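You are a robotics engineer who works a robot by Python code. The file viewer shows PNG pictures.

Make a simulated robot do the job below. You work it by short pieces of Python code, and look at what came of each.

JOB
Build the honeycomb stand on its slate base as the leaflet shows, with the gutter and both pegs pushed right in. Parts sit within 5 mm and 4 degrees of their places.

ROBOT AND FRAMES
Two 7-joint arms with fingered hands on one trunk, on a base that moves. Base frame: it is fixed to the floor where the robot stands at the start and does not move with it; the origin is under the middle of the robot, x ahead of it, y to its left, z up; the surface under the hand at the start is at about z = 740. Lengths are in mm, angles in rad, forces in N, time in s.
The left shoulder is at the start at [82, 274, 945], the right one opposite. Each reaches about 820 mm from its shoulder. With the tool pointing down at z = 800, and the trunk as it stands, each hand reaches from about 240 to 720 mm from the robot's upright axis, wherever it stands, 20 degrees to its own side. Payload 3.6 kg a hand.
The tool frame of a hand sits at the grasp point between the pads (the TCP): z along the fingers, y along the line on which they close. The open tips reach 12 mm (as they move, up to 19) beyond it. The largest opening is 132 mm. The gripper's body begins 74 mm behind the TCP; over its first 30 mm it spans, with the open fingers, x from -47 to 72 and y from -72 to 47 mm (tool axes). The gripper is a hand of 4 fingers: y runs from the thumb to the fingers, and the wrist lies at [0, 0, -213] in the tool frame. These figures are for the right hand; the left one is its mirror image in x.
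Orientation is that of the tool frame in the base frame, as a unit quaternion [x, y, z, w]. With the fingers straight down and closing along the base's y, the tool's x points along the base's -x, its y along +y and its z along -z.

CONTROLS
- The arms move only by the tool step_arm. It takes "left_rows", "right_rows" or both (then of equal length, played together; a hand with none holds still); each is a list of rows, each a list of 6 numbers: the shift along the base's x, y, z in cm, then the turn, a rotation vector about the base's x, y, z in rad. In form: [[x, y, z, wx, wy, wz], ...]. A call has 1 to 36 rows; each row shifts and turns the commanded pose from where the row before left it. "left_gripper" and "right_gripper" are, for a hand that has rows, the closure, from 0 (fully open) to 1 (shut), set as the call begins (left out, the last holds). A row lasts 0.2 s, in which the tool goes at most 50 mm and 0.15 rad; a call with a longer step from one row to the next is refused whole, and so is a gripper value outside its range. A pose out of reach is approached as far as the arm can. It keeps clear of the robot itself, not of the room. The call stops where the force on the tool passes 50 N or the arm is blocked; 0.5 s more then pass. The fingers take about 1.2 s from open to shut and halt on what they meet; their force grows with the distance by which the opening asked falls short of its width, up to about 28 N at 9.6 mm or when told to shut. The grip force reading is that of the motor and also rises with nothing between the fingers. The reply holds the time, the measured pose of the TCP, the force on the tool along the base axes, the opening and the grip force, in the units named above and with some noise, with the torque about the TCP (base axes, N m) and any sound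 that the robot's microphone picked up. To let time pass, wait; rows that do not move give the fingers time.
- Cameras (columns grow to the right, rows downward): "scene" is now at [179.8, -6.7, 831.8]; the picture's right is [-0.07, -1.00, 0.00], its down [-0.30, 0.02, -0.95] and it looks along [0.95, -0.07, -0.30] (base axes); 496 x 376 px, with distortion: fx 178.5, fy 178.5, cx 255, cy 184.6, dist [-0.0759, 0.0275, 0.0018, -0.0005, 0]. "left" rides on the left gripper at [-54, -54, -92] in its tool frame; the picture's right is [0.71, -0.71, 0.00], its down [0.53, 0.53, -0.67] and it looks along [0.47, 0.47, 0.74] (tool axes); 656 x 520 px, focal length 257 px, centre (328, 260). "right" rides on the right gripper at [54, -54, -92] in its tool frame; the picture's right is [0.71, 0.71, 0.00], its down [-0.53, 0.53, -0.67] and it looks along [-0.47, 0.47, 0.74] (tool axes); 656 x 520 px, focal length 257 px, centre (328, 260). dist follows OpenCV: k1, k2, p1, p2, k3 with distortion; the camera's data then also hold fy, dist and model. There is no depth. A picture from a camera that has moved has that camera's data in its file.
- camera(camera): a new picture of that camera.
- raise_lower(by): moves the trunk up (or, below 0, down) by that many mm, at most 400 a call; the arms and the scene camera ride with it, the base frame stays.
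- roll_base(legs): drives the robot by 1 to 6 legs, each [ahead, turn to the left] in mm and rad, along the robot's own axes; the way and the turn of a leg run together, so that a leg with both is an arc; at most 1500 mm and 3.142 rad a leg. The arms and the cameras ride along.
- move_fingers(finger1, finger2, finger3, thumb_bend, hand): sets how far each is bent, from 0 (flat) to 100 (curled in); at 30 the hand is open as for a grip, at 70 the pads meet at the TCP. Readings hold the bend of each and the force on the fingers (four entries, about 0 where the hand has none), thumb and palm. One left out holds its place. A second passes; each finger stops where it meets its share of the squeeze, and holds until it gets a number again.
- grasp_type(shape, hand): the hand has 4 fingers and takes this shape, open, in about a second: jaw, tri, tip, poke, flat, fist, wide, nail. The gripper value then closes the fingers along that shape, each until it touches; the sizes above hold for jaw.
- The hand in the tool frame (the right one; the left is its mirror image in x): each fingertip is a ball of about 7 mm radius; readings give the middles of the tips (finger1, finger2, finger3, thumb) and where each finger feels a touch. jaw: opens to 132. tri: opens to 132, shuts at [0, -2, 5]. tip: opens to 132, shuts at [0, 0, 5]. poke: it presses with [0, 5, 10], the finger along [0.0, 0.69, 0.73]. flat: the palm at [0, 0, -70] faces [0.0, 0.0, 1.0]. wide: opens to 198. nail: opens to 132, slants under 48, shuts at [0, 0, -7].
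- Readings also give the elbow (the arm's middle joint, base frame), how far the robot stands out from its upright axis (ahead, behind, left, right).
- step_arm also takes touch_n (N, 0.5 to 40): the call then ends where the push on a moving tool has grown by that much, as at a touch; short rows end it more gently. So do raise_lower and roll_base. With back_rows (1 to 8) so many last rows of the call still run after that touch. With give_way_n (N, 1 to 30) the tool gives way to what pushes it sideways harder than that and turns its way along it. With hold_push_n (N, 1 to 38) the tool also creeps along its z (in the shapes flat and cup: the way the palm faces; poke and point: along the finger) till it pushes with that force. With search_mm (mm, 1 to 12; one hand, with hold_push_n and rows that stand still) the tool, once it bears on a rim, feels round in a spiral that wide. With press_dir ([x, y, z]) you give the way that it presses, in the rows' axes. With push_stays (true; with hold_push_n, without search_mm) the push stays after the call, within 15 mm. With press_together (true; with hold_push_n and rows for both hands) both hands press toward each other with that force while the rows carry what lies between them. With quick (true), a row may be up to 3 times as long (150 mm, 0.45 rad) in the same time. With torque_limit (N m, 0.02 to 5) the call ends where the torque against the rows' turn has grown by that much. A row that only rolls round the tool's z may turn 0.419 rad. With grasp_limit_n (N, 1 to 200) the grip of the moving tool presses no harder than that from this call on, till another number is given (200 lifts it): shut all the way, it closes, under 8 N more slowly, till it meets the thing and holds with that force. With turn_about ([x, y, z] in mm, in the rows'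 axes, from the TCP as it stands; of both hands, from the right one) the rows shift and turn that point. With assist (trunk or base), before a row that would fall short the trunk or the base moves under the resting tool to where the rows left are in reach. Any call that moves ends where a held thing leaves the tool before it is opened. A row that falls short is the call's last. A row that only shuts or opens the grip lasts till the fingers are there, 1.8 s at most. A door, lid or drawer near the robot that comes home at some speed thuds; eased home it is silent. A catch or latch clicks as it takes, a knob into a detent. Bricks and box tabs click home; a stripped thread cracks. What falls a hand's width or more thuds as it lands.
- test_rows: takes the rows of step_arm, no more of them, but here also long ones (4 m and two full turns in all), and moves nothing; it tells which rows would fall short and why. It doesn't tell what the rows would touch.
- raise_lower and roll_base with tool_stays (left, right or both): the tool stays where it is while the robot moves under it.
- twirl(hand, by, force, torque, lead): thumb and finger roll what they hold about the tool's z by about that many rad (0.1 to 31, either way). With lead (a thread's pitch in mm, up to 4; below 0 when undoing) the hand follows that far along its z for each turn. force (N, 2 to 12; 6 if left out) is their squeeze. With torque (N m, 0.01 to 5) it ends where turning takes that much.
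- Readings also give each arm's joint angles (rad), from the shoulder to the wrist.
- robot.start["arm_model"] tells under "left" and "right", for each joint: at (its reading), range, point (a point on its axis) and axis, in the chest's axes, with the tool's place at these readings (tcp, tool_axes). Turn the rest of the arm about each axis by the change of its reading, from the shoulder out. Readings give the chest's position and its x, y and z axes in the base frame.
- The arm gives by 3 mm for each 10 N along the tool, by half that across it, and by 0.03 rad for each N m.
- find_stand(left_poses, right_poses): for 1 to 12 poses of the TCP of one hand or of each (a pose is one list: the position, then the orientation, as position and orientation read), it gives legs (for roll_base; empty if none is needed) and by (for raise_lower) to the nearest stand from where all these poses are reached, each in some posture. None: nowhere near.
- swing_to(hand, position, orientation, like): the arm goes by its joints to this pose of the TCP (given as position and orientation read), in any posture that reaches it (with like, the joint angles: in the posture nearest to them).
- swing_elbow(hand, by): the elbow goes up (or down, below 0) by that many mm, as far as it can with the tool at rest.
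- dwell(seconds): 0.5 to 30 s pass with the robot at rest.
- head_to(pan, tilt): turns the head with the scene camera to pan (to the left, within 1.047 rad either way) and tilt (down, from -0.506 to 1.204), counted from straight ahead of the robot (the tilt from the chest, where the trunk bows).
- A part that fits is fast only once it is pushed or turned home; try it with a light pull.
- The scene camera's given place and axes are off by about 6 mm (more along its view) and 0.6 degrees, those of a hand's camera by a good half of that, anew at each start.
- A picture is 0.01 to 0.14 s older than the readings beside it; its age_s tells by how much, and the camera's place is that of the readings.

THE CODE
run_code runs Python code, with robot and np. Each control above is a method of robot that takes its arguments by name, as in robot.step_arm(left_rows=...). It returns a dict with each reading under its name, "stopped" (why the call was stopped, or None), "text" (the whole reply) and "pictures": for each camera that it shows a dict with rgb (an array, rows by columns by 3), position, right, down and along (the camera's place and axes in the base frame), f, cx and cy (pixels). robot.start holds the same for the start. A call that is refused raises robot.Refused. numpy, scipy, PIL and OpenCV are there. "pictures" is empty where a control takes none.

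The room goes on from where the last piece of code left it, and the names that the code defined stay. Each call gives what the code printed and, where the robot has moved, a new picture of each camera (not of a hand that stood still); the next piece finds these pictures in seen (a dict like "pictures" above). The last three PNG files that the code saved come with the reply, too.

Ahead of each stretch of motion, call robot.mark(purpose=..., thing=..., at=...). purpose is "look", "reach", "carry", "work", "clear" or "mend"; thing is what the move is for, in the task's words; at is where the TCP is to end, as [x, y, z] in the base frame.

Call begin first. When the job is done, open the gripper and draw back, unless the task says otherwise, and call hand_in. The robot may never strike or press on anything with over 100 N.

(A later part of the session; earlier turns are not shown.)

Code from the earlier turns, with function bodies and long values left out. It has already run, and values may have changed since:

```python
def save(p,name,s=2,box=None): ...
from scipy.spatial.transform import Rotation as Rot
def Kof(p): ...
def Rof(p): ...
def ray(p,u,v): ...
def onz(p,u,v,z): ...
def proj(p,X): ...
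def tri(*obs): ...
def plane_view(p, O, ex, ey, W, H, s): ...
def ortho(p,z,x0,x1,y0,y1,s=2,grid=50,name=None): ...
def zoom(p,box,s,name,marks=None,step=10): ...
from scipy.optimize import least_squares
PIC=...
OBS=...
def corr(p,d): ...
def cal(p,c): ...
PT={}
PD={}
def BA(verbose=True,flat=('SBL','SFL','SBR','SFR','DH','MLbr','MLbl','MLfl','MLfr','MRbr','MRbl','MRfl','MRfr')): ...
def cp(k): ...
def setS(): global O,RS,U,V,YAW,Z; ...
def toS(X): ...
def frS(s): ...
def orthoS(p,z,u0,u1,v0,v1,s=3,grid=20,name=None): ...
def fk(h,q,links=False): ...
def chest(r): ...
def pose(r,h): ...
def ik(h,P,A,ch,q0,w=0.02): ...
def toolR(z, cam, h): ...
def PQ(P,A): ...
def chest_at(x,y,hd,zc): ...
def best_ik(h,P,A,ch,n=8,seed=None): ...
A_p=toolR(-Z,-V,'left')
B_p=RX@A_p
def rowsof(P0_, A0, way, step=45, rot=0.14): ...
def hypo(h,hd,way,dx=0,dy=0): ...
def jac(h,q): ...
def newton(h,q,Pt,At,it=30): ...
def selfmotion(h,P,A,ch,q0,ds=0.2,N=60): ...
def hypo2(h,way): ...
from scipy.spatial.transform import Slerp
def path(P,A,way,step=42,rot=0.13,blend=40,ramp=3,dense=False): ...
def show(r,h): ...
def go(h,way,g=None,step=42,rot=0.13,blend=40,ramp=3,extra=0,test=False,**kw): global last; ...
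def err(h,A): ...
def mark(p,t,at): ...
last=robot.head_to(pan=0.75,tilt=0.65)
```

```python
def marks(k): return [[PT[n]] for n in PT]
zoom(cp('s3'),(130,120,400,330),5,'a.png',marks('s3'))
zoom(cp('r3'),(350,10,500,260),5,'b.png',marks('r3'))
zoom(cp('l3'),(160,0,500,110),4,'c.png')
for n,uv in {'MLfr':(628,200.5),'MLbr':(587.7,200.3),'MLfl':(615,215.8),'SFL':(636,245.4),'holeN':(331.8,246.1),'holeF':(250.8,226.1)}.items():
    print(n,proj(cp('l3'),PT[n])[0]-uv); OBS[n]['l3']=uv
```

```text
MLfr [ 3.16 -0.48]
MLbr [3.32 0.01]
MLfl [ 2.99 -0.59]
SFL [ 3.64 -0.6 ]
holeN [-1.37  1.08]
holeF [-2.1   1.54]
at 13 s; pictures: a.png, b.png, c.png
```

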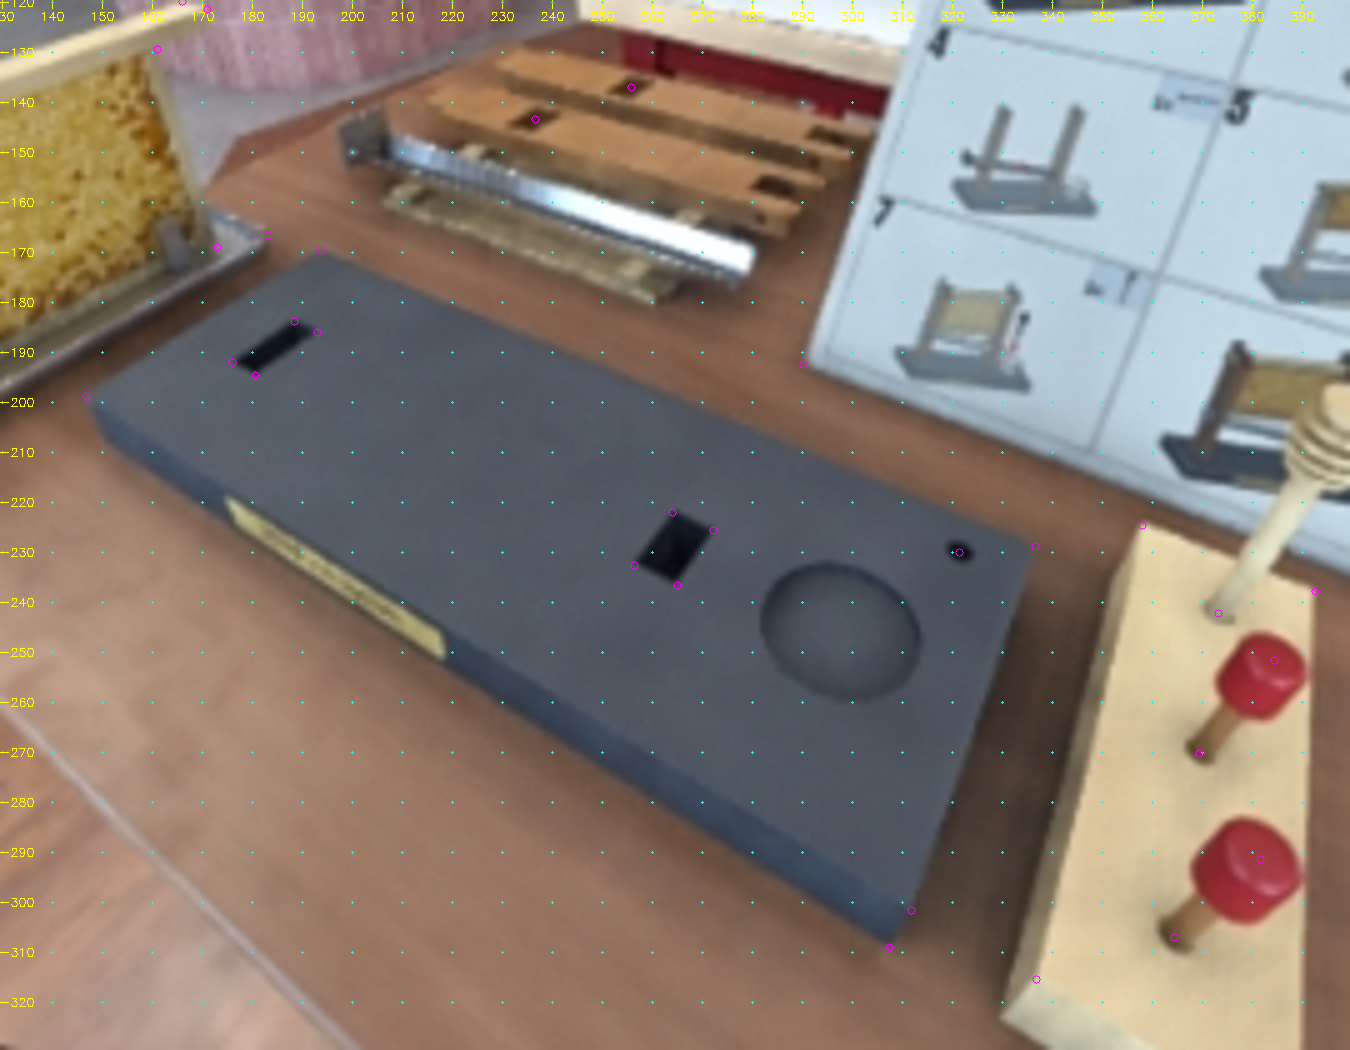

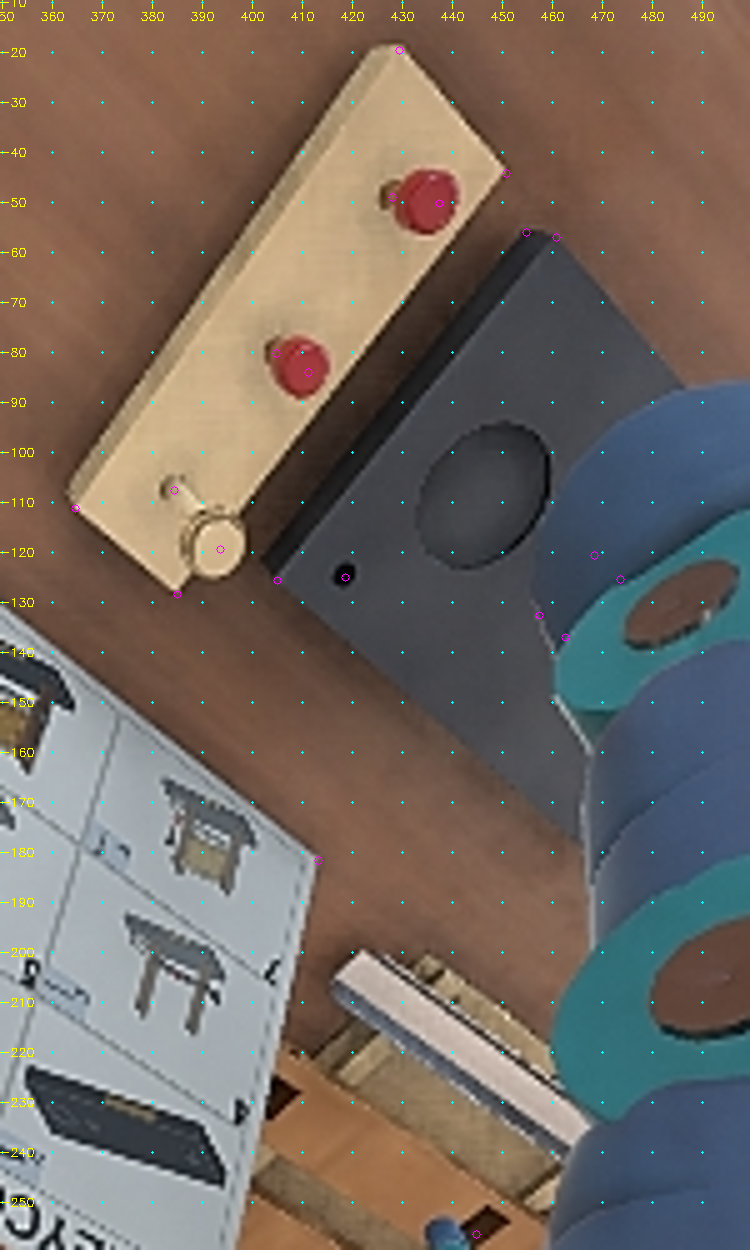

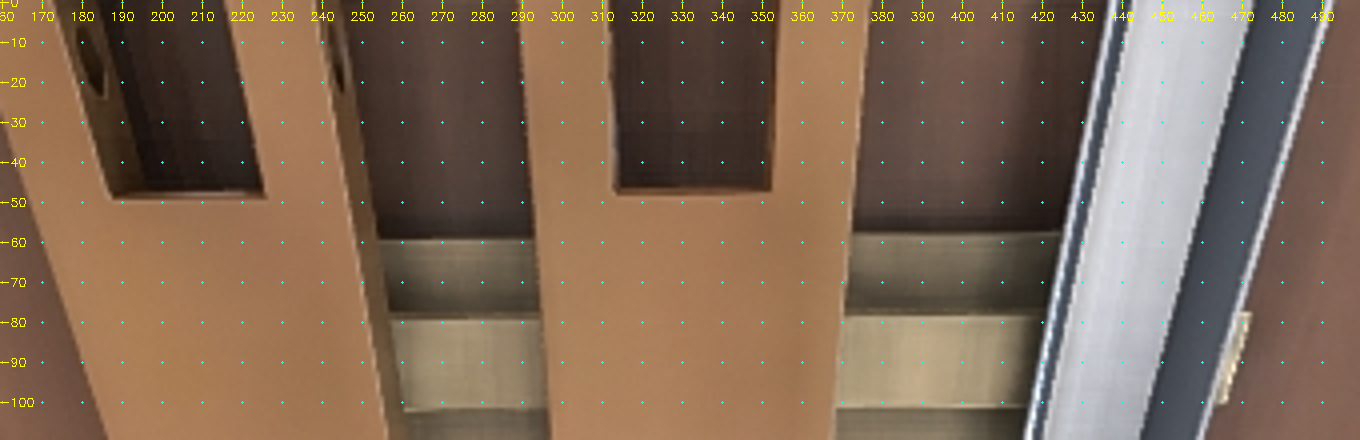

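```python
def add(k,d):
    for n,uv in d.items(): OBS.setdefault(n,{})[k]=uv
add('s3',{'SBL':(194,169.7),'SFL':(147,199.3),'SBR':(336.7,228.8),'DH':(321.4,229.8),'MLbl':(188.4,183.7),'MLbr':(193.2,185.8),'MLfl':(176,192),'MLfr':(180.6,194.6),
 'MRbl':(264.3,221.8),'MRbr':(272.5,225.4),'MRfl':(256.4,232.6),'MRfr':(264.8,236.4),'SFRb':(307.6,308.6),'BKbl':(357.6,224),'BKbr':(392.8,238),'holeN':(236.4,143.4),'holeF':(255.6,137),'LBL':(290.6,192.6),'peg2hole':(369.6,270.2),'peg1hole':(364.8,306.8),'diphole':(373.3,242)})
add('r3',{'DH':(418.5,124.5),'SBR':(404.8,125),'SFR':(460.8,56.6),'SFRb':(454.6,55.2),'BKbl':(385,128.2),'BKfl':(451,43.6),'BKfr':(429.6,18.6),'BKbr':(364.4,111),'LBL':(413,181.2),'diptop':(393.6,119),'peg2top':(410.6,83.6),'peg1top':(436,50.2)})
BA(False)
setS();print(np.degrees(YAW),O)
for n in PT: print(n,toS(PT[n]), np.round(proj(cp('l3'),PT[n])[0]-OBS[n]['l3'],1) if 'l3' in OBS[n] else '')
print({k:np.round(np.r_[v[:3],np.degrees(v[3:])],2) for k,v in PD.items()})
zt=PT['holeN'][2]
for nm,uv in {'shL':(310.7,286.6),'shR':(352.4,286.5),'tenL':(321,298.7),'tenR':(342.3,298.5),'forkL':(313.3,48),'forkR':(352.5,47.7),'sideL':(291.8,48),'sideR':(373.8,48),'FshL':(245.5,287.3),'FtenR':(282.6,299.3),'FforkL':(186.5,49),'FforkR':(226,48.7)}.items(): print(nm,toS(onz(cp('l3'),*uv,zt)))
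```

```text
{'s': (array([0.2, 5. , 1.1]), array([-0.26,  0.05,  0.32])), 'l': (array([-2.8, -1.7,  2.8]), array([-0.12,  0.03,  0.09])), 'r': (array([ 3.1, -0.8,  1.1]), array([-0.21, -0.06, -0.09]))} 74.9835021916328
-8.62397997250988 [399.3  329.35   0.  ]
SBL [ 74.39  49.62 774.53] 
SFL [-74.55  48.5  774.51] [ 0.1 -0.3]
SBR [  74.73 -350.73  774.5 ] 
SFR [ -74.88 -351.49  774.51] 
SFRb [ -74.53 -351.25  742.63] 
DH [  56.07 -325.79  774.53] 
MLbr [ 20.19  -8.71 774.51] [0.3 0.4]
MLbl [ 19.84   8.88 774.53] 
MLfl [-20.06   8.78 774.54] [-0.1 -0.2]
MLfr [-19.97  -8.95 774.53] [-0.1 -0. ]
MRbr [  15.6  -239.37  774.53] 
MRbl [  14.81 -221.23  774.55] 
MRfl [ -15.3  -222.15  774.54] 
MRfr [ -14.5  -240.46  774.52] 
BKbl [ 105.08 -384.9   778.11] 
BKbr [ 104.89 -446.33  778.58] 
BKfl [ -75.38 -385.01  778.55] 
BKfr [ -75.19 -445.11  778.22] 
LBL [ 163.14 -216.96  744.72] 
peg2top [  14.29 -415.22  831.43] 
peg1top [ -46.15 -415.03  832.05] 
peg2hole [  14.47 -415.21  778.45] 
peg1hole [ -45.46 -415.09  778.39] 
diptop [  74.07 -415.39  880.17] 
diphole [  74.94 -415.24  778.67] 
Ftop1 [108.36 152.08 889.29] 
Ftop2 [108.7  176.3  890.33] 
Fun1 [ 71.15 152.06 877.7 ] 
Fun2 [-128.87  150.16  879.75] 
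Fbot1 [ 69.72 153.86 744.17] 
Tray1 [ 87.3  119.23 755.76] 
Tray2 [-145.83  119.75  755.75] 
holeN [278.22  48.21 776.95] [-0.1  0.1]
holeF [365.78  20.89 776.74] [-0.1  0.1]
{'l0': array([ 0.07, -0.05,  0.28, -0.05,  0.04,  0.07]), 'l1': array([-0.12, -0.14, -0.03,  0.04, -0.06, -0.01]), 'r0': array([-0.13, -0.24, -0.19,  0.08, -0.  , -0.06]), 'r1': array([ 0.18,  0.19,  0.19, -0.08,  0.  ,  0.04]), 's0': array([-0.22,  0.05,  0.53, -0.02, -0.01,  0.02]), 's1': array([ 0.11,  0.03, -0.55, -0.02, -0.04,  0.02]), 's2': array([ 0.21,  0.04,  0.02,  0.  ,  0.06, -0.07]), 'l3': array([-0.05,  0.13, -0.19, -0.01,  0.02, -0.05]), 'r3': array([ 0.06,  0.01,  0.02, -0.02, -0.01,  0.01]), 's3': array([-0.09, -0.05,  0.  ,  0.03, -0.01,  0.04])}
shL [305.34 116.98 776.95]
shR [250.01 116.79 776.95]
tenL [292.09 141.92 776.95]
tenR [262.46 141.5  776.95]
forkL [ 292.87 -127.36  776.95]
forkR [ 265.77 -127.55  776.95]
sideL [ 307.74 -127.34  776.95]
sideR [ 251.03 -127.41  776.95]
FshL [392.1  118.36 776.95]
FtenR [345.68 143.22 776.95]
FforkL [ 380.71 -126.71  776.95]
FforkR [ 353.32 -126.91  776.95]
at 13 s; pictures: none, as the robot has not moved
```

```python
def rz(d): return Rot.from_rotvec([0,0,np.radians(d)]).as_matrix()
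def ru(d): return Rot.from_rotvec(U*np.radians(d)).as_matrix()
def rv(d): return Rot.from_rotvec(V*np.radians(d)).as_matrix()
A_p=toolR(-Z,-V,'left'); B_p=ru(-90)@A_p
tg=frS([278.8,-50,772.8])
mark('reach','the post with the narrow tenon',tg)
go('left',[(frS([278.8,-50,830]),rz(.3)@A_p),(tg,rz(.3)@A_p)],step=30,blend=20)
print(err('left',A_p))
PIC['l4']=robot.camera(camera='left')['pictures']['left']
```

```text
t 15.7 stopped: None | S [278.06 -49.42 774.9 ] F [0.4  0.06 0.  ] T [ 0.03  0.01 -0.02] w 103.2 gf 0.0
  q [1.082, 0.857, -1.351, 0.871, -1.56, 1.178, -1.967] elbowS [  20.   25. 1104.] ff [0.0, 0.1, 0.0, 0.0, 0.0, 0.1]
[ 0.22  0.29 -0.02]
at 16 s; pictures: scene, left
```

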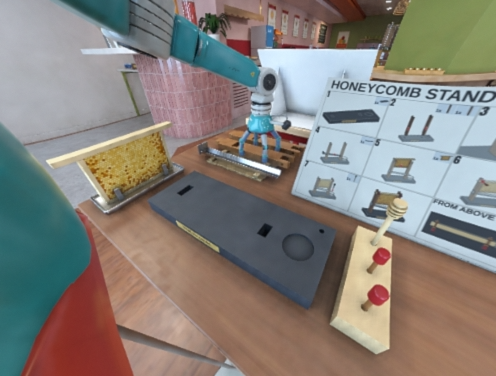

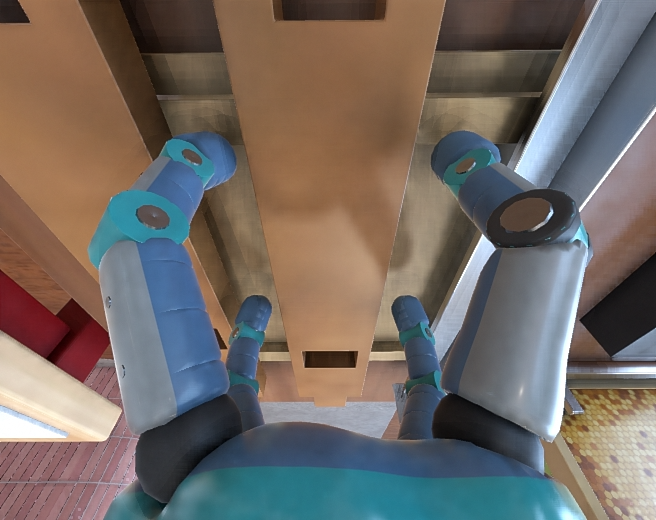

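```python
zoom(PIC['l4'],(250,330,420,430),7,'a.png')
zoom(PIC['l4'],(200,0,460,70),5,'b.png')
```

```text
at 16 s; pictures: a.png, b.png
```

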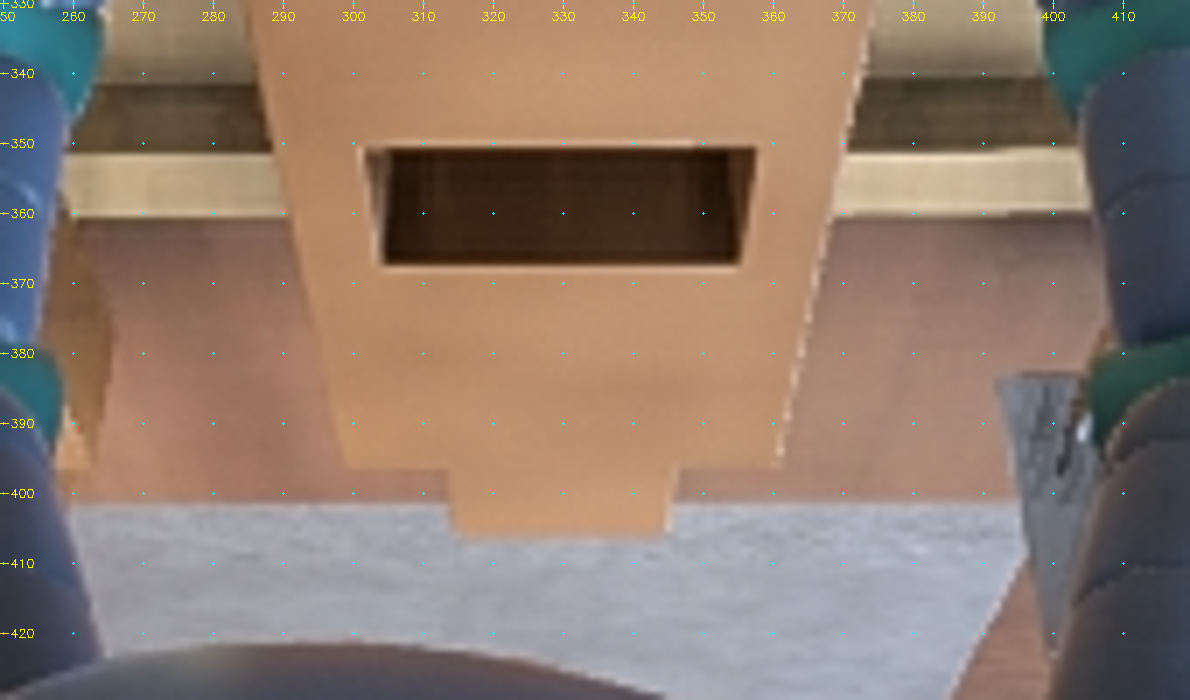

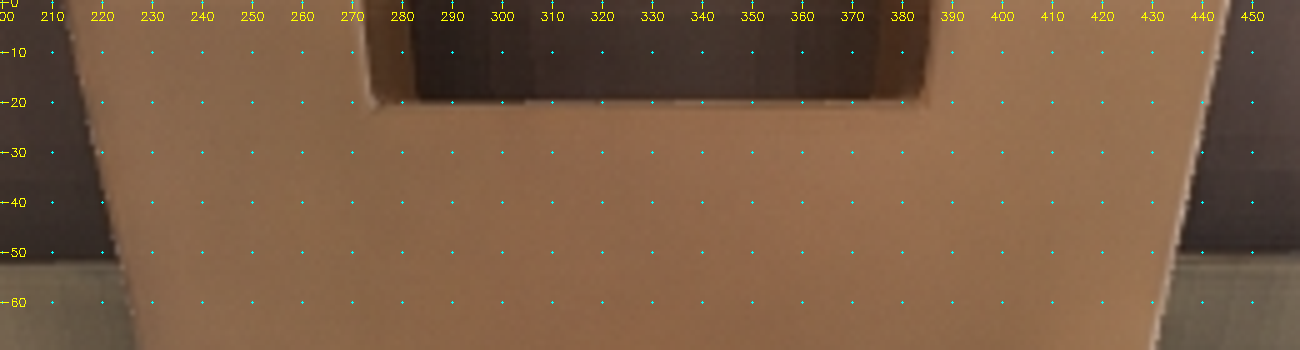

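```python
add('l4',{'Nw1':(301.5,350.5),'Nw2':(357.7,350.5),'Nw3':(355.3,367.5),'Nw4':(304,367.5),'Nsh1':(298.7,396.5),'Nsh2':(360.8,396.4),'Nt1':(314.3,406.2),'Nt2':(345,406.2),'Nf1':(274,21),'Nf2':(385,20.6)})
add('l3',{'Nw1':(315.3,237.4),'Nw2':(348.7,237.4),'Nw3':(347.5,254.4),'Nw4':(315.6,254.4),'Nsh1':(310.7,286.6),'Nsh2':(352.4,286.5),'Nt1':(321,298.7),'Nt2':(342.3,298.5),'Nf1':(313.3,48.3),'Nf2':(352.5,48)})
BA(False); setS()
for n in PT:
    if n[0]=='N' or n[:4]=='hole' or n[0]=='M': print(n,toS(PT[n]),{k:np.round(proj(cp(k),PT[n])[0]-uv,1).tolist() for k,uv in OBS[n].items() if k[0]=='l'})
print(PD['l3'],PD['l4'],toS(pose(last,'left')[0]))
```

```text
{'s': (array([0.3, 5.1, 1.2]), array([-0.24,  0.06,  0.33])), 'l': (array([-2.6, -1.9,  2.4]), array([-0.14, -0.  ,  0.06])), 'r': (array([ 2.9, -0.9,  0.9]), array([-0.22, -0.08, -0.08]))} 77.13084606105662
MLbr [ 20.2   -8.72 774.32] {'l0': [-0.1, 0.1], 'l1': [0.1, -0.2], 'l3': [0.2, 0.4]}
MLbl [ 19.86   8.9  774.33] {'l0': [-0.0, -0.0], 'l1': [0.2, 0.1]}
MLfl [-20.08   8.79 774.35] {'l0': [0.1, -0.1], 'l1': [-0.1, 0.2], 'l3': [-0.1, -0.2]}
MLfr [-19.98  -8.97 774.34] {'l0': [0.1, -0.0], 'l1': [0.0, 0.4], 'l3': [-0.1, -0.0]}
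MRbr [  15.61 -239.48  774.34] {}
MRbl [  14.82 -221.33  774.35] {}
MRfl [ -15.31 -222.25  774.35] {}
MRfr [ -14.5  -240.57  774.33] {}
holeN [278.35  48.3  776.86] {'l3': [-0.1, 0.0]}
holeF [366.06  21.03 776.59] {'l3': [-0.1, 0.1]}
Nw1 [297.27  35.85 776.72] {'l4': [0.2, 0.0], 'l3': [-0.4, -0.0]}
Nw2 [259.42  35.67 776.97] {'l4': [-0.0, 0.0], 'l3': [0.1, -0.0]}
Nw3 [259.3   60.52 777.16] {'l4': [-0.1, 0.0], 'l3': [0.2, -0.0]}
Nw4 [297.26  60.88 776.81] {'l4': [0.0, 0.0], 'l3': [-0.0, -0.0]}
Nsh1 [305.46 117.21 776.9 ] {'l4': [-0.0, -0.0], 'l3': [0.0, 0.0]}
Nsh2 [250.21 116.46 777.36] {'l4': [0.0, -0.0], 'l3': [-0.0, 0.0]}
Nt1 [292.37 142.41 776.71] {'l4': [0.0, 0.0], 'l3': [-0.1, -0.0]}
Nt2 [262.94 141.42 777.17] {'l4': [0.2, -0.0], 'l3': [-0.2, 0.0]}
Nf1 [ 292.87 -127.44  778.69] {'l4': [-0.0, 0.0], 'l3': [0.0, -0.0]}
Nf2 [ 265.89 -127.57  778.37] {'l4': [-0.0, -0.0], 'l3': [0.0, 0.1]}
[-0.34  0.18 -0.22 -0.   -0.   -0.  ] [ 0.34 -0.02 -0.02  0.    0.   -0.  ] [277.77 -49.29 774.9 ]
at 16 s; pictures: none, as the robot has not moved
```

```python
def rel(h,d,n=1,rot=(0,0,0),g=None,extra=0,**kw):
    global last
    row=[float(x) for x in np.r_[RS@np.array(d,float)/10/n,RS@np.radians(rot)/n]]
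    a={h+'_rows':[row]*n+[[0]*6]*extra}
    if g is not None: a[h+'_gripper']=g
    last=robot.step_arm(**a,**kw); show(last,h); return last
rel('left',[0.9,0,-2],1,g=1.0,extra=3)
print(last['left_fingertips'],last['left_bend'],err('left',A_p))
G1=pose(last,'left')
```

```text
t 17.0 stopped: None | S [279.09 -49.29 773.2 ] F [-0.04  0.9   0.2 ] T [-0.03  0.03  0.01] w 83.5 gf 0.1
  q [1.08, 0.846, -1.351, 0.853, -1.559, 1.176, -1.972] elbowS [  19.   19. 1101.] ff [0.6, 1.2, 1.5, 0.1, 0.4, 0.1]
  > left_touch: [[-43.7, -4.0, 5.1], [3.7, 43.3, 5.4], [43.8, 4.1, 5.4], [-3.8, -44.7, 5.9]]
[[-48.0, 0.1, 5.0], [0.0, 47.6, 5.1], [48.1, 0.0, 4.7], [-0.8, -48.9, 5.4]] [45.0, 46.0, 45.0, 44.0] [0.29 0.15 0.14]
at 17 s; pictures: scene, left
```

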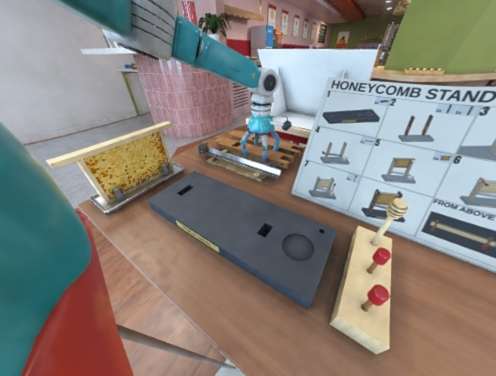

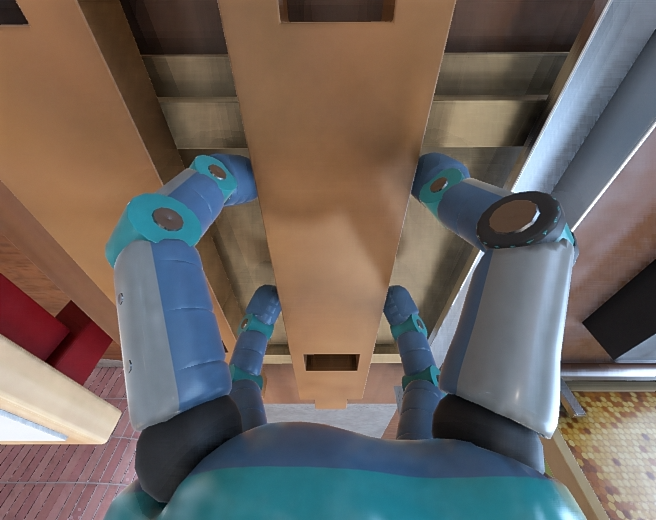

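```python
print(last['text'])
last=robot.dwell(seconds=0.6); show(last,'left'); print(last['left_fingertips'],last['left_bend'])
```

```text
time: 17.0
left_position: [668.1, 238.6, 773.2]
left_orientation: [0.45, 0.893, 0.002, -0.002]
left_wrist_force: [0.1, 0.9, 0.2]
left_mean force: [0.21, 0.43, -0.03]
left_wrist_torque: [-0.03, 0.03, 0.01]
left_gripper_width: 83.5
left_finger_force: 0.1
left_shape: jaw
left_bend: [45.0, 46.0, 45.0, 44.0]
left_finger forces: [0.6, 1.2, 1.5, 0.1, 0.4, 0.1]
left_fingertips: [[-48.0, 0.1, 5.0], [0.0, 47.6, 5.1], [48.1, 0.0, 4.7], [-0.8, -48.9, 5.4]]
left_touch: [[-43.7, -4.0, 5.1], [3.7, 43.3, 5.4], [43.8, 4.1, 5.4], [-3.8, -44.7, 5.9]]
left_joint angles: [1.08, 0.846, -1.351, 0.853, -1.559, 1.176, -1.972]
left_elbow: [420.9, 345.3, 1100.6]
right_position: [419.2, -227.8, 1325.3]
right_orientation: [0.164, 0.986, 0.001, -0.002]
right_wrist_force: [-0.8, -0.8, -0.5]
right_mean force: [0.11, 0.01, 0.14]
right_wrist_torque: [0.01, 0.03, -0.02]
right_gripper_width: 132.0
right_finger_force: 0.0
right_shape: jaw
right_bend: [30.0, 30.0, 30.0, 30.0]
right_finger forces: [0.0, 0.1, 0.0, 0.0, 0.1, 0.0]
right_fingertips: [[71.9, -0.2, 5.1], [-0.1, 72.4, 5.1], [-72.6, 0.8, 4.7], [0.3, -74.1, 5.5]]
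right_joint angles: [2.239, 0.574, -1.414, 0.822, 2.121, -2.011, -0.733]
right_elbow: [180.9, -329.4, 1404.8]
left joints allow a turn about the tool's z of: [1.047, -4.887]
trunk travel left (down, up): [-449.0, 227.0]
robot x, y, heading: [-0.1, 14.1, -0.328]
stands out: [620.0, 258.0, 513.0, 348.0]
chest position: [6.7, 13.7, 1174.2]
chest axes: [[0.9465, -0.3221, -0.0216], [0.3222, 0.9467, -0.0001], [0.0204, -0.0069, 0.9998]]
head pan, tilt: [0.75, 0.651]
t 17.6 stopped: None | S [279.   -49.41 772.9 ] F [ 0.36 -1.06  0.4 ] T [ 0.01 -0.03 -0.01] w 74.6 gf 28.0
  q [1.08, 0.846, -1.351, 0.853, -1.559, 1.176, -1.972] elbowS [  20.   22. 1100.] ff [26.3, 27.2, 27.0, 0.1, 26.6, 0.1]
  > left_touch: [[-41.1, -1.8, 5.0], [1.5, 40.2, 4.9], [40.9, 2.5, 5.9], [-2.0, -41.9, 4.7]]
[[-43.3, -0.6, 4.9], [0.8, 44.4, 4.6], [44.6, -0.2, 4.4], [-0.7, -45.3, 5.5]] [48.0, 48.0, 47.0, 47.0]
at 18 s; pictures: scene, left
```

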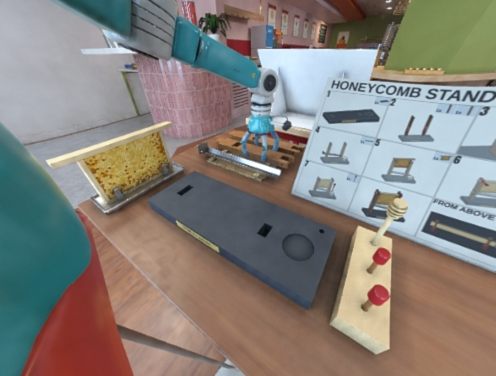

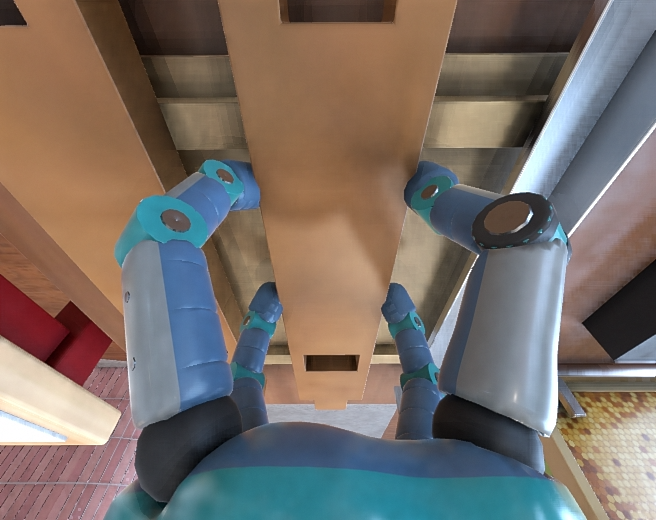

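```python
PIC['l5']=seen['left']; G1=pose(last,'left')
# post frame: x width, y thickness normal (face toward hand), z toward the fork; origin tenon end centre
Rpost=rz(0.39)@np.c_[U,Z,-V]; Opost=frS([277.6,141.9,768])
def inhand(G,Oo,Ro): return G[1].T@(Oo-G[0]),G[1].T@Ro
def tool_for(ih,Oo,Ro): A=Ro@ih[1].T; return Oo-A@ih[0],A
def obj_of(G,ih): return G[0]+G[1]@ih[0],G[1]@ih[1]
IH=inhand(G1,Opost,Rpost); print(IH[0],np.linalg.det(Rpost))
MR=np.mean([toS(PT[n]) for n in ('MRbr','MRbl','MRfl','MRfr')],0); print(MR)
Pt,At=tool_for(IH,frS(MR+[0,0,15]),RS); print(toS(Pt))
way=[(frS([279,-50,870]),G1[1]),(frS([120,-90,1005]),ru(-55)@G1[1]),(Pt+[0,0,25],At),(Pt,At)]
go('left',way,test=True,step=35,rot=0.12,blend=30)
mark('carry','the post with the narrow tenon',Pt-[0,0,40])
go('left',way,step=35,rot=0.12,blend=30,extra=2)
print(err('left',At))
```

```text
[135.85 134.66   5.87] 0.9999999999999997
[   0.15 -230.91  774.34]
[   0.25 -226.01  980.65]
19 every row is in reach
t 22.2 stopped: None | S [  -0.84 -225.82  981.7 ] F [-0.2   0.68 -2.1 ] T [ 0.03 -0.04  0.02] w 74.3 gf 27.8
  q [0.061, 1.306, -0.579, 2.142, -0.19, 0.693, -2.794] elbowS [-185.  192. 1079.] ff [30.2, 29.6, 29.5, 0.0, 30.5, 0.0]
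  > left_touch: [[-41.6, -2.2, 5.2], [2.0, 40.7, 4.0], [42.4, 2.6, 5.8], [-2.0, -42.1, 5.2]]
[0.17 0.42 0.04]
at 22 s; pictures: scene, left
```

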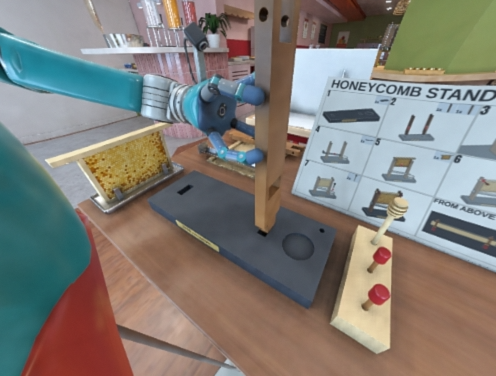

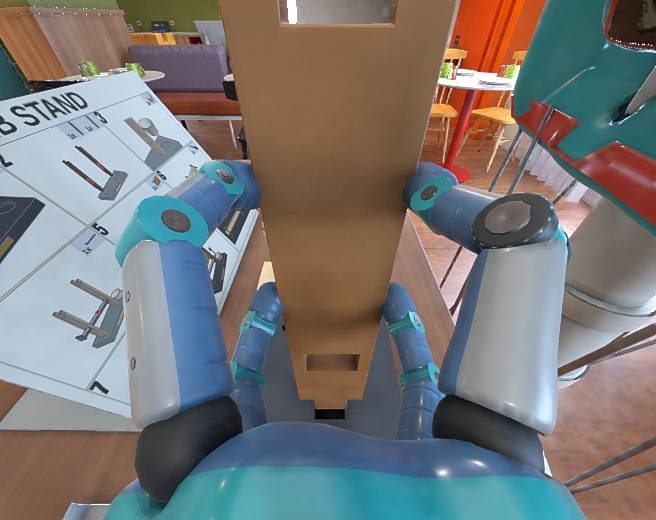

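```python
PIC['l6']=seen['left'];PIC['s6']=seen['scene']
def box(Oo,Ro,a,b):
    c=np.array([[x,y,z] for x in (a[0],b[0]) for y in (a[1],b[1]) for z in (a[2],b[2])],float)@Ro.T+Oo
    return [c[[0,1,3,2,0]],c[[4,5,7,6,4]],c[[0,4]],c[[1,5]],c[[2,6]],c[[3,7]]]
def rect(c,w,d): return frS([[c[0]+a*w/2,c[1]+b*d/2,c[2]] for a,b in ((1,1),(1,-1),(-1,-1),(-1,1),(1,1))])
Oo,Ro=obj_of(pose(last,'left'),IH); print(toS(Oo))
zoom(cp('l6'),(290,380,370,430),14,'a.png')
zoom(cp('l6'),(290,380,370,430),14,'b.png',box(Oo,Ro,(-14.7,-9,0),(14.7,9,25))+[rect(MR,30,18)])
zoom(cp('s6'),(235,190,305,250),14,'c.png',box(Oo,Ro,(-14.7,-9,0),(14.7,9,25))+[rect(MR,30,18)])
```

```text
[  -2.34 -230.17  790.38]
at 22 s; pictures: a.png, b.png, c.png
```

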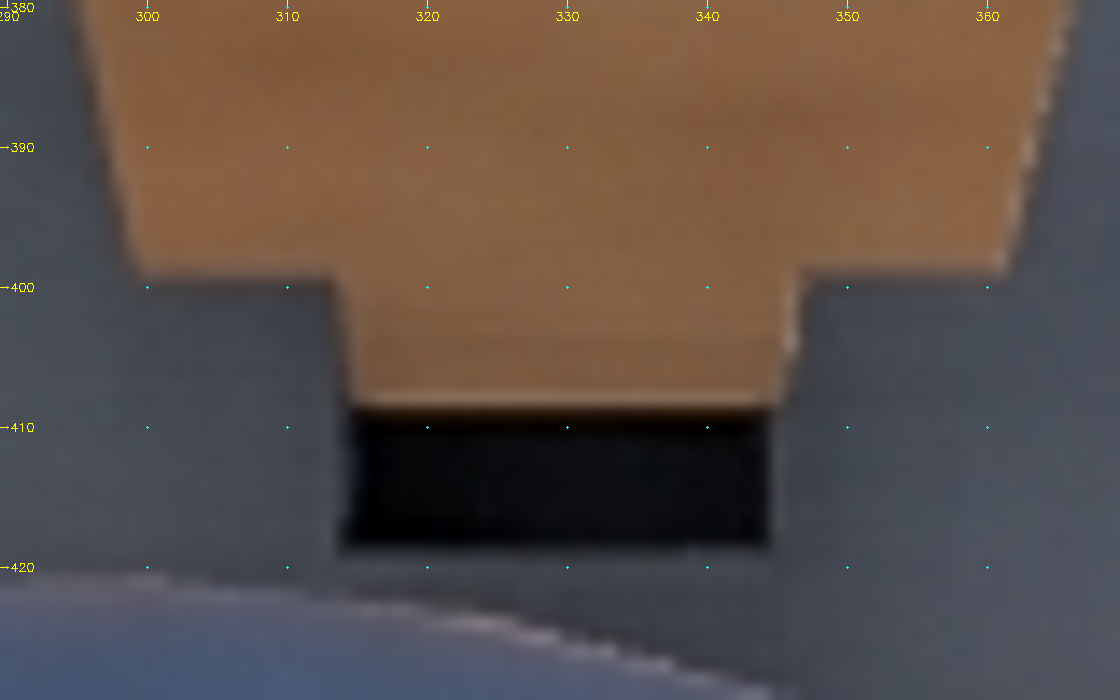

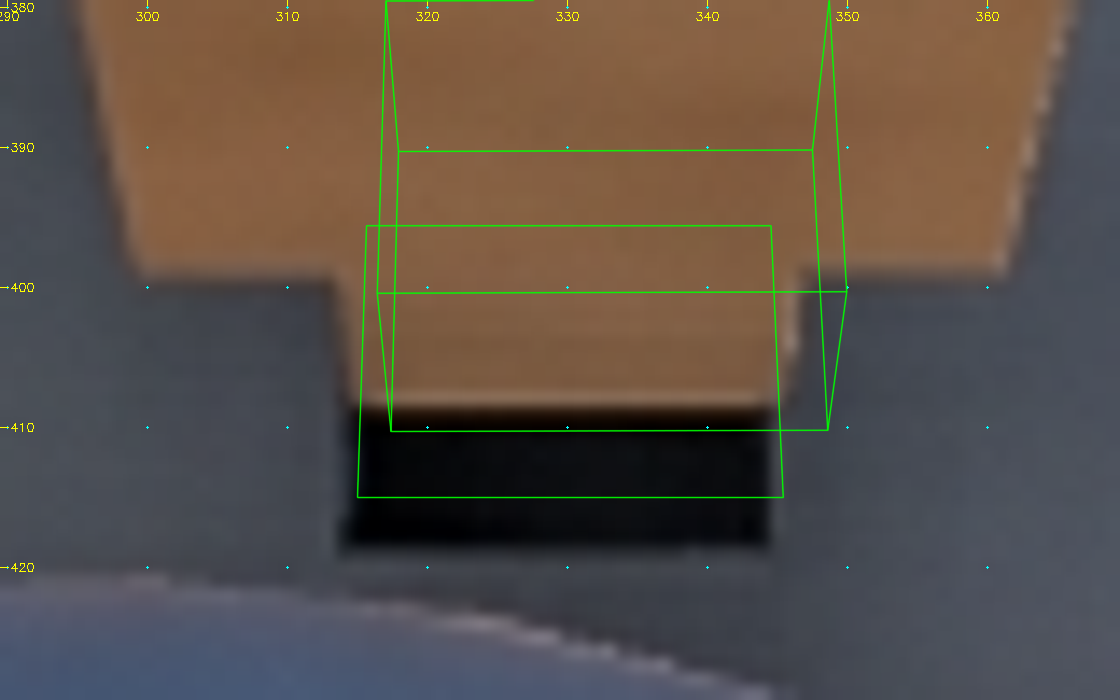

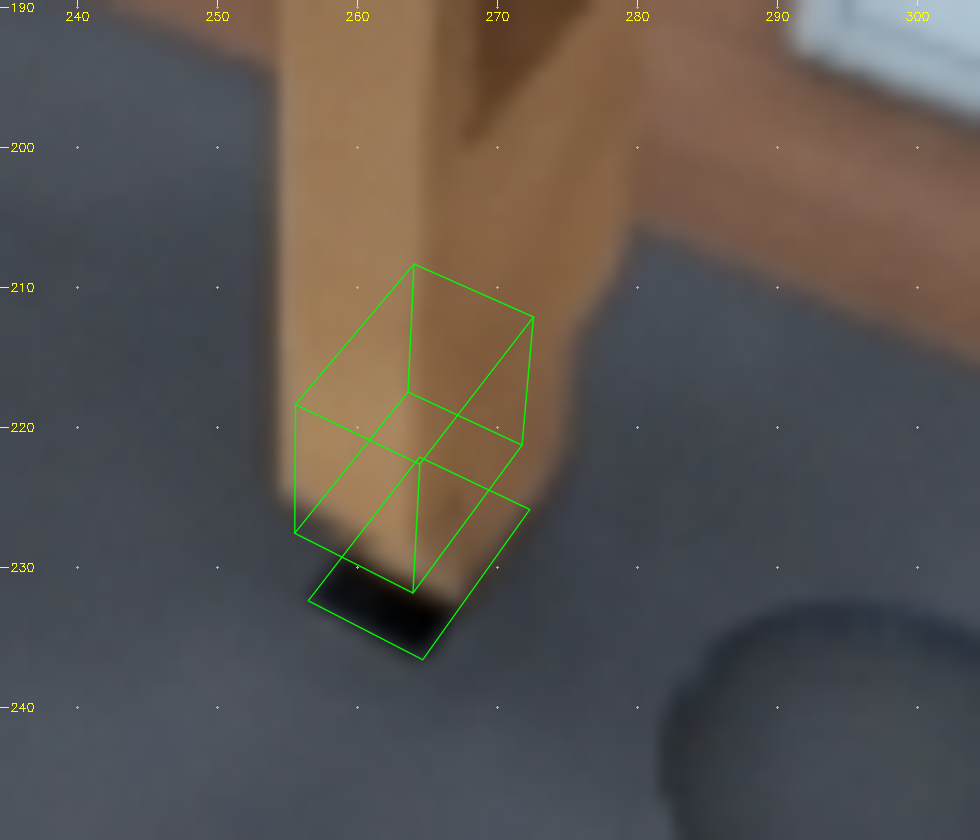

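```python
from scipy.ndimage import map_coordinates, gaussian_filter
def edge_pts(p,segs,n=12,rad=3.0,minc=4):
    img=p['rgb'].astype(float); out=[]
    for si,(a,b) in enumerate(segs):
        for t in np.linspace(0.08,0.92,n):
            X=a+(b-a)*t; q=proj(p,[X,X+(b-a)*0.01]); d=q[1]-q[0]; d/=np.linalg.norm(d); nn=np.array([-d[1],d[0]])
            s=np.arange(-rad-1,rad+1.01,0.25)
            prof=0
            for o in (-1,0,1):
                xy=q[0][None]+s[:,None]*nn+o*d
                if xy.min()<0 or xy[:,0].max()>img.shape[1]-1 or xy[:,1].max()>img.shape[0]-1: prof=None;break
                prof=prof+np.stack([map_coordinates(img[...,c],[xy[:,1],xy[:,0]],order=1) for c in range(3)],1)/3
            if prof is None: continue
            g=np.linalg.norm(prof[4:]-prof[:-4],axis=1); sg=s[2:-2]; i=g.argmax()
            if g[i]<minc or i<2 or i>len(g)-3: continue
            w=np.clip(g[max(0,i-4):i+5]-0.6*g[i],0,None); sm=(w*sg[max(0,i-4):i+5]).sum()/w.sum()
            out.append((si,t,q[0]+sm*nn,nn))
    return out
def fit_pose(views,Oo,Ro,rads=(5,3,2),prior=(10,0.1),n=12):
    # views: list of (picture, list of model segments in the object's frame)
    O0,R0=Oo.copy(),Ro.copy(); x=np.zeros(6)
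    def ps(x): return O0+x[:3],Rot.from_rotvec(x[3:]).as_matrix()@R0
    for rad in rads:
        Oo,Ro=ps(x); E=[]
        for p,segs in views:
            segs=np.array(segs,float); e=edge_pts(p,[(Oo+Ro@a,Oo+Ro@b) for a,b in segs],n,rad)
            E.append((p,np.array([segs[si][0]+(segs[si][1]-segs[si][0])*t for si,t,_,_ in e]),np.array([k[2] for k in e]),np.array([k[3] for k in e]),np.array([k[0] for k in e])))
        def f(x):
            Oo,Ro=ps(x)
            return np.r_[np.concatenate([((proj(p,M@Ro.T+Oo)-q)*nn).sum(1)/0.3 for p,M,q,nn,_ in E]),x[:3]/prior[0],x[3:]/prior[1]]
        s=least_squares(f,x,loss='cauchy',x_scale=[1,1,1,.01,.01,.01]); x=s.x
    Oo,Ro=ps(x)
    for p,M,q,nn,si in E:
        r_=((proj(p,M@Ro.T+Oo)-q)*nn).sum(1); print('  resid',{int(i):(round(float(np.median(r_[si==i])),2),int((si==i).sum())) for i in np.unique(si)})
    return Oo,Ro
def tilt(Ro,Rref=None): return np.degrees(Rot.from_matrix(Ro@(RS if Rref is None else Rref).T).as_rotvec())@RS
def post_wire(Oo,Ro,tw,wz):
    return box(Oo,Ro,(-tw/2,-9,0),(tw/2,9,25))+box(Oo,Ro,(-28,-9,25),(28,9,311))+box(Oo,Ro,(-19,-9,wz-12.5),(19,9,wz+12.5))+box(Oo,Ro,(-13.5,-9,270),(13.5,9,311))
sg=[((-28,9,30),(-28,9,140)),((-28,9,255),(-28,9,300)),((28,-9,30),(28,-9,300)),((-28,9,25),(-28,-9,25)),((-28,-9,30),(-28,-9,150)),((-28,-9,160),(-28,-9,300)),((-13.5,-9,270),(13.5,-9,270)),((13.5,-9,270),(13.5,-9,305)),((-13.5,-9,270),(-13.5,-9,305))]
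O2,R2=fit_pose([(cp('s6'),sg)],Oo-V*4,Ro)
print(toS(O2),tilt(R2),'reading',toS(Oo),tilt(Ro))
zoom(cp('s6'),(190,0,340,250),5,'a.png',post_wire(O2,R2,29.4,93.6))
zoom(cp('s6'),(190,0,340,250),5,'b.png')
```

```text
resid {0: (-0.12, 12), 1: (-0.06, 5), 2: (0.03, 10), 3: (-0.13, 12), 4: (0.08, 12), 5: (0.08, 12), 6: (-0.02, 12), 7: (0.27, 11), 8: (-0.49, 8)}
[  -3.27 -236.92  791.37] [-0.43  1.09  0.22] reading [  -2.34 -230.17  790.38] [0.17 0.42 0.04]
at 22 s; pictures: a.png, b.png
```

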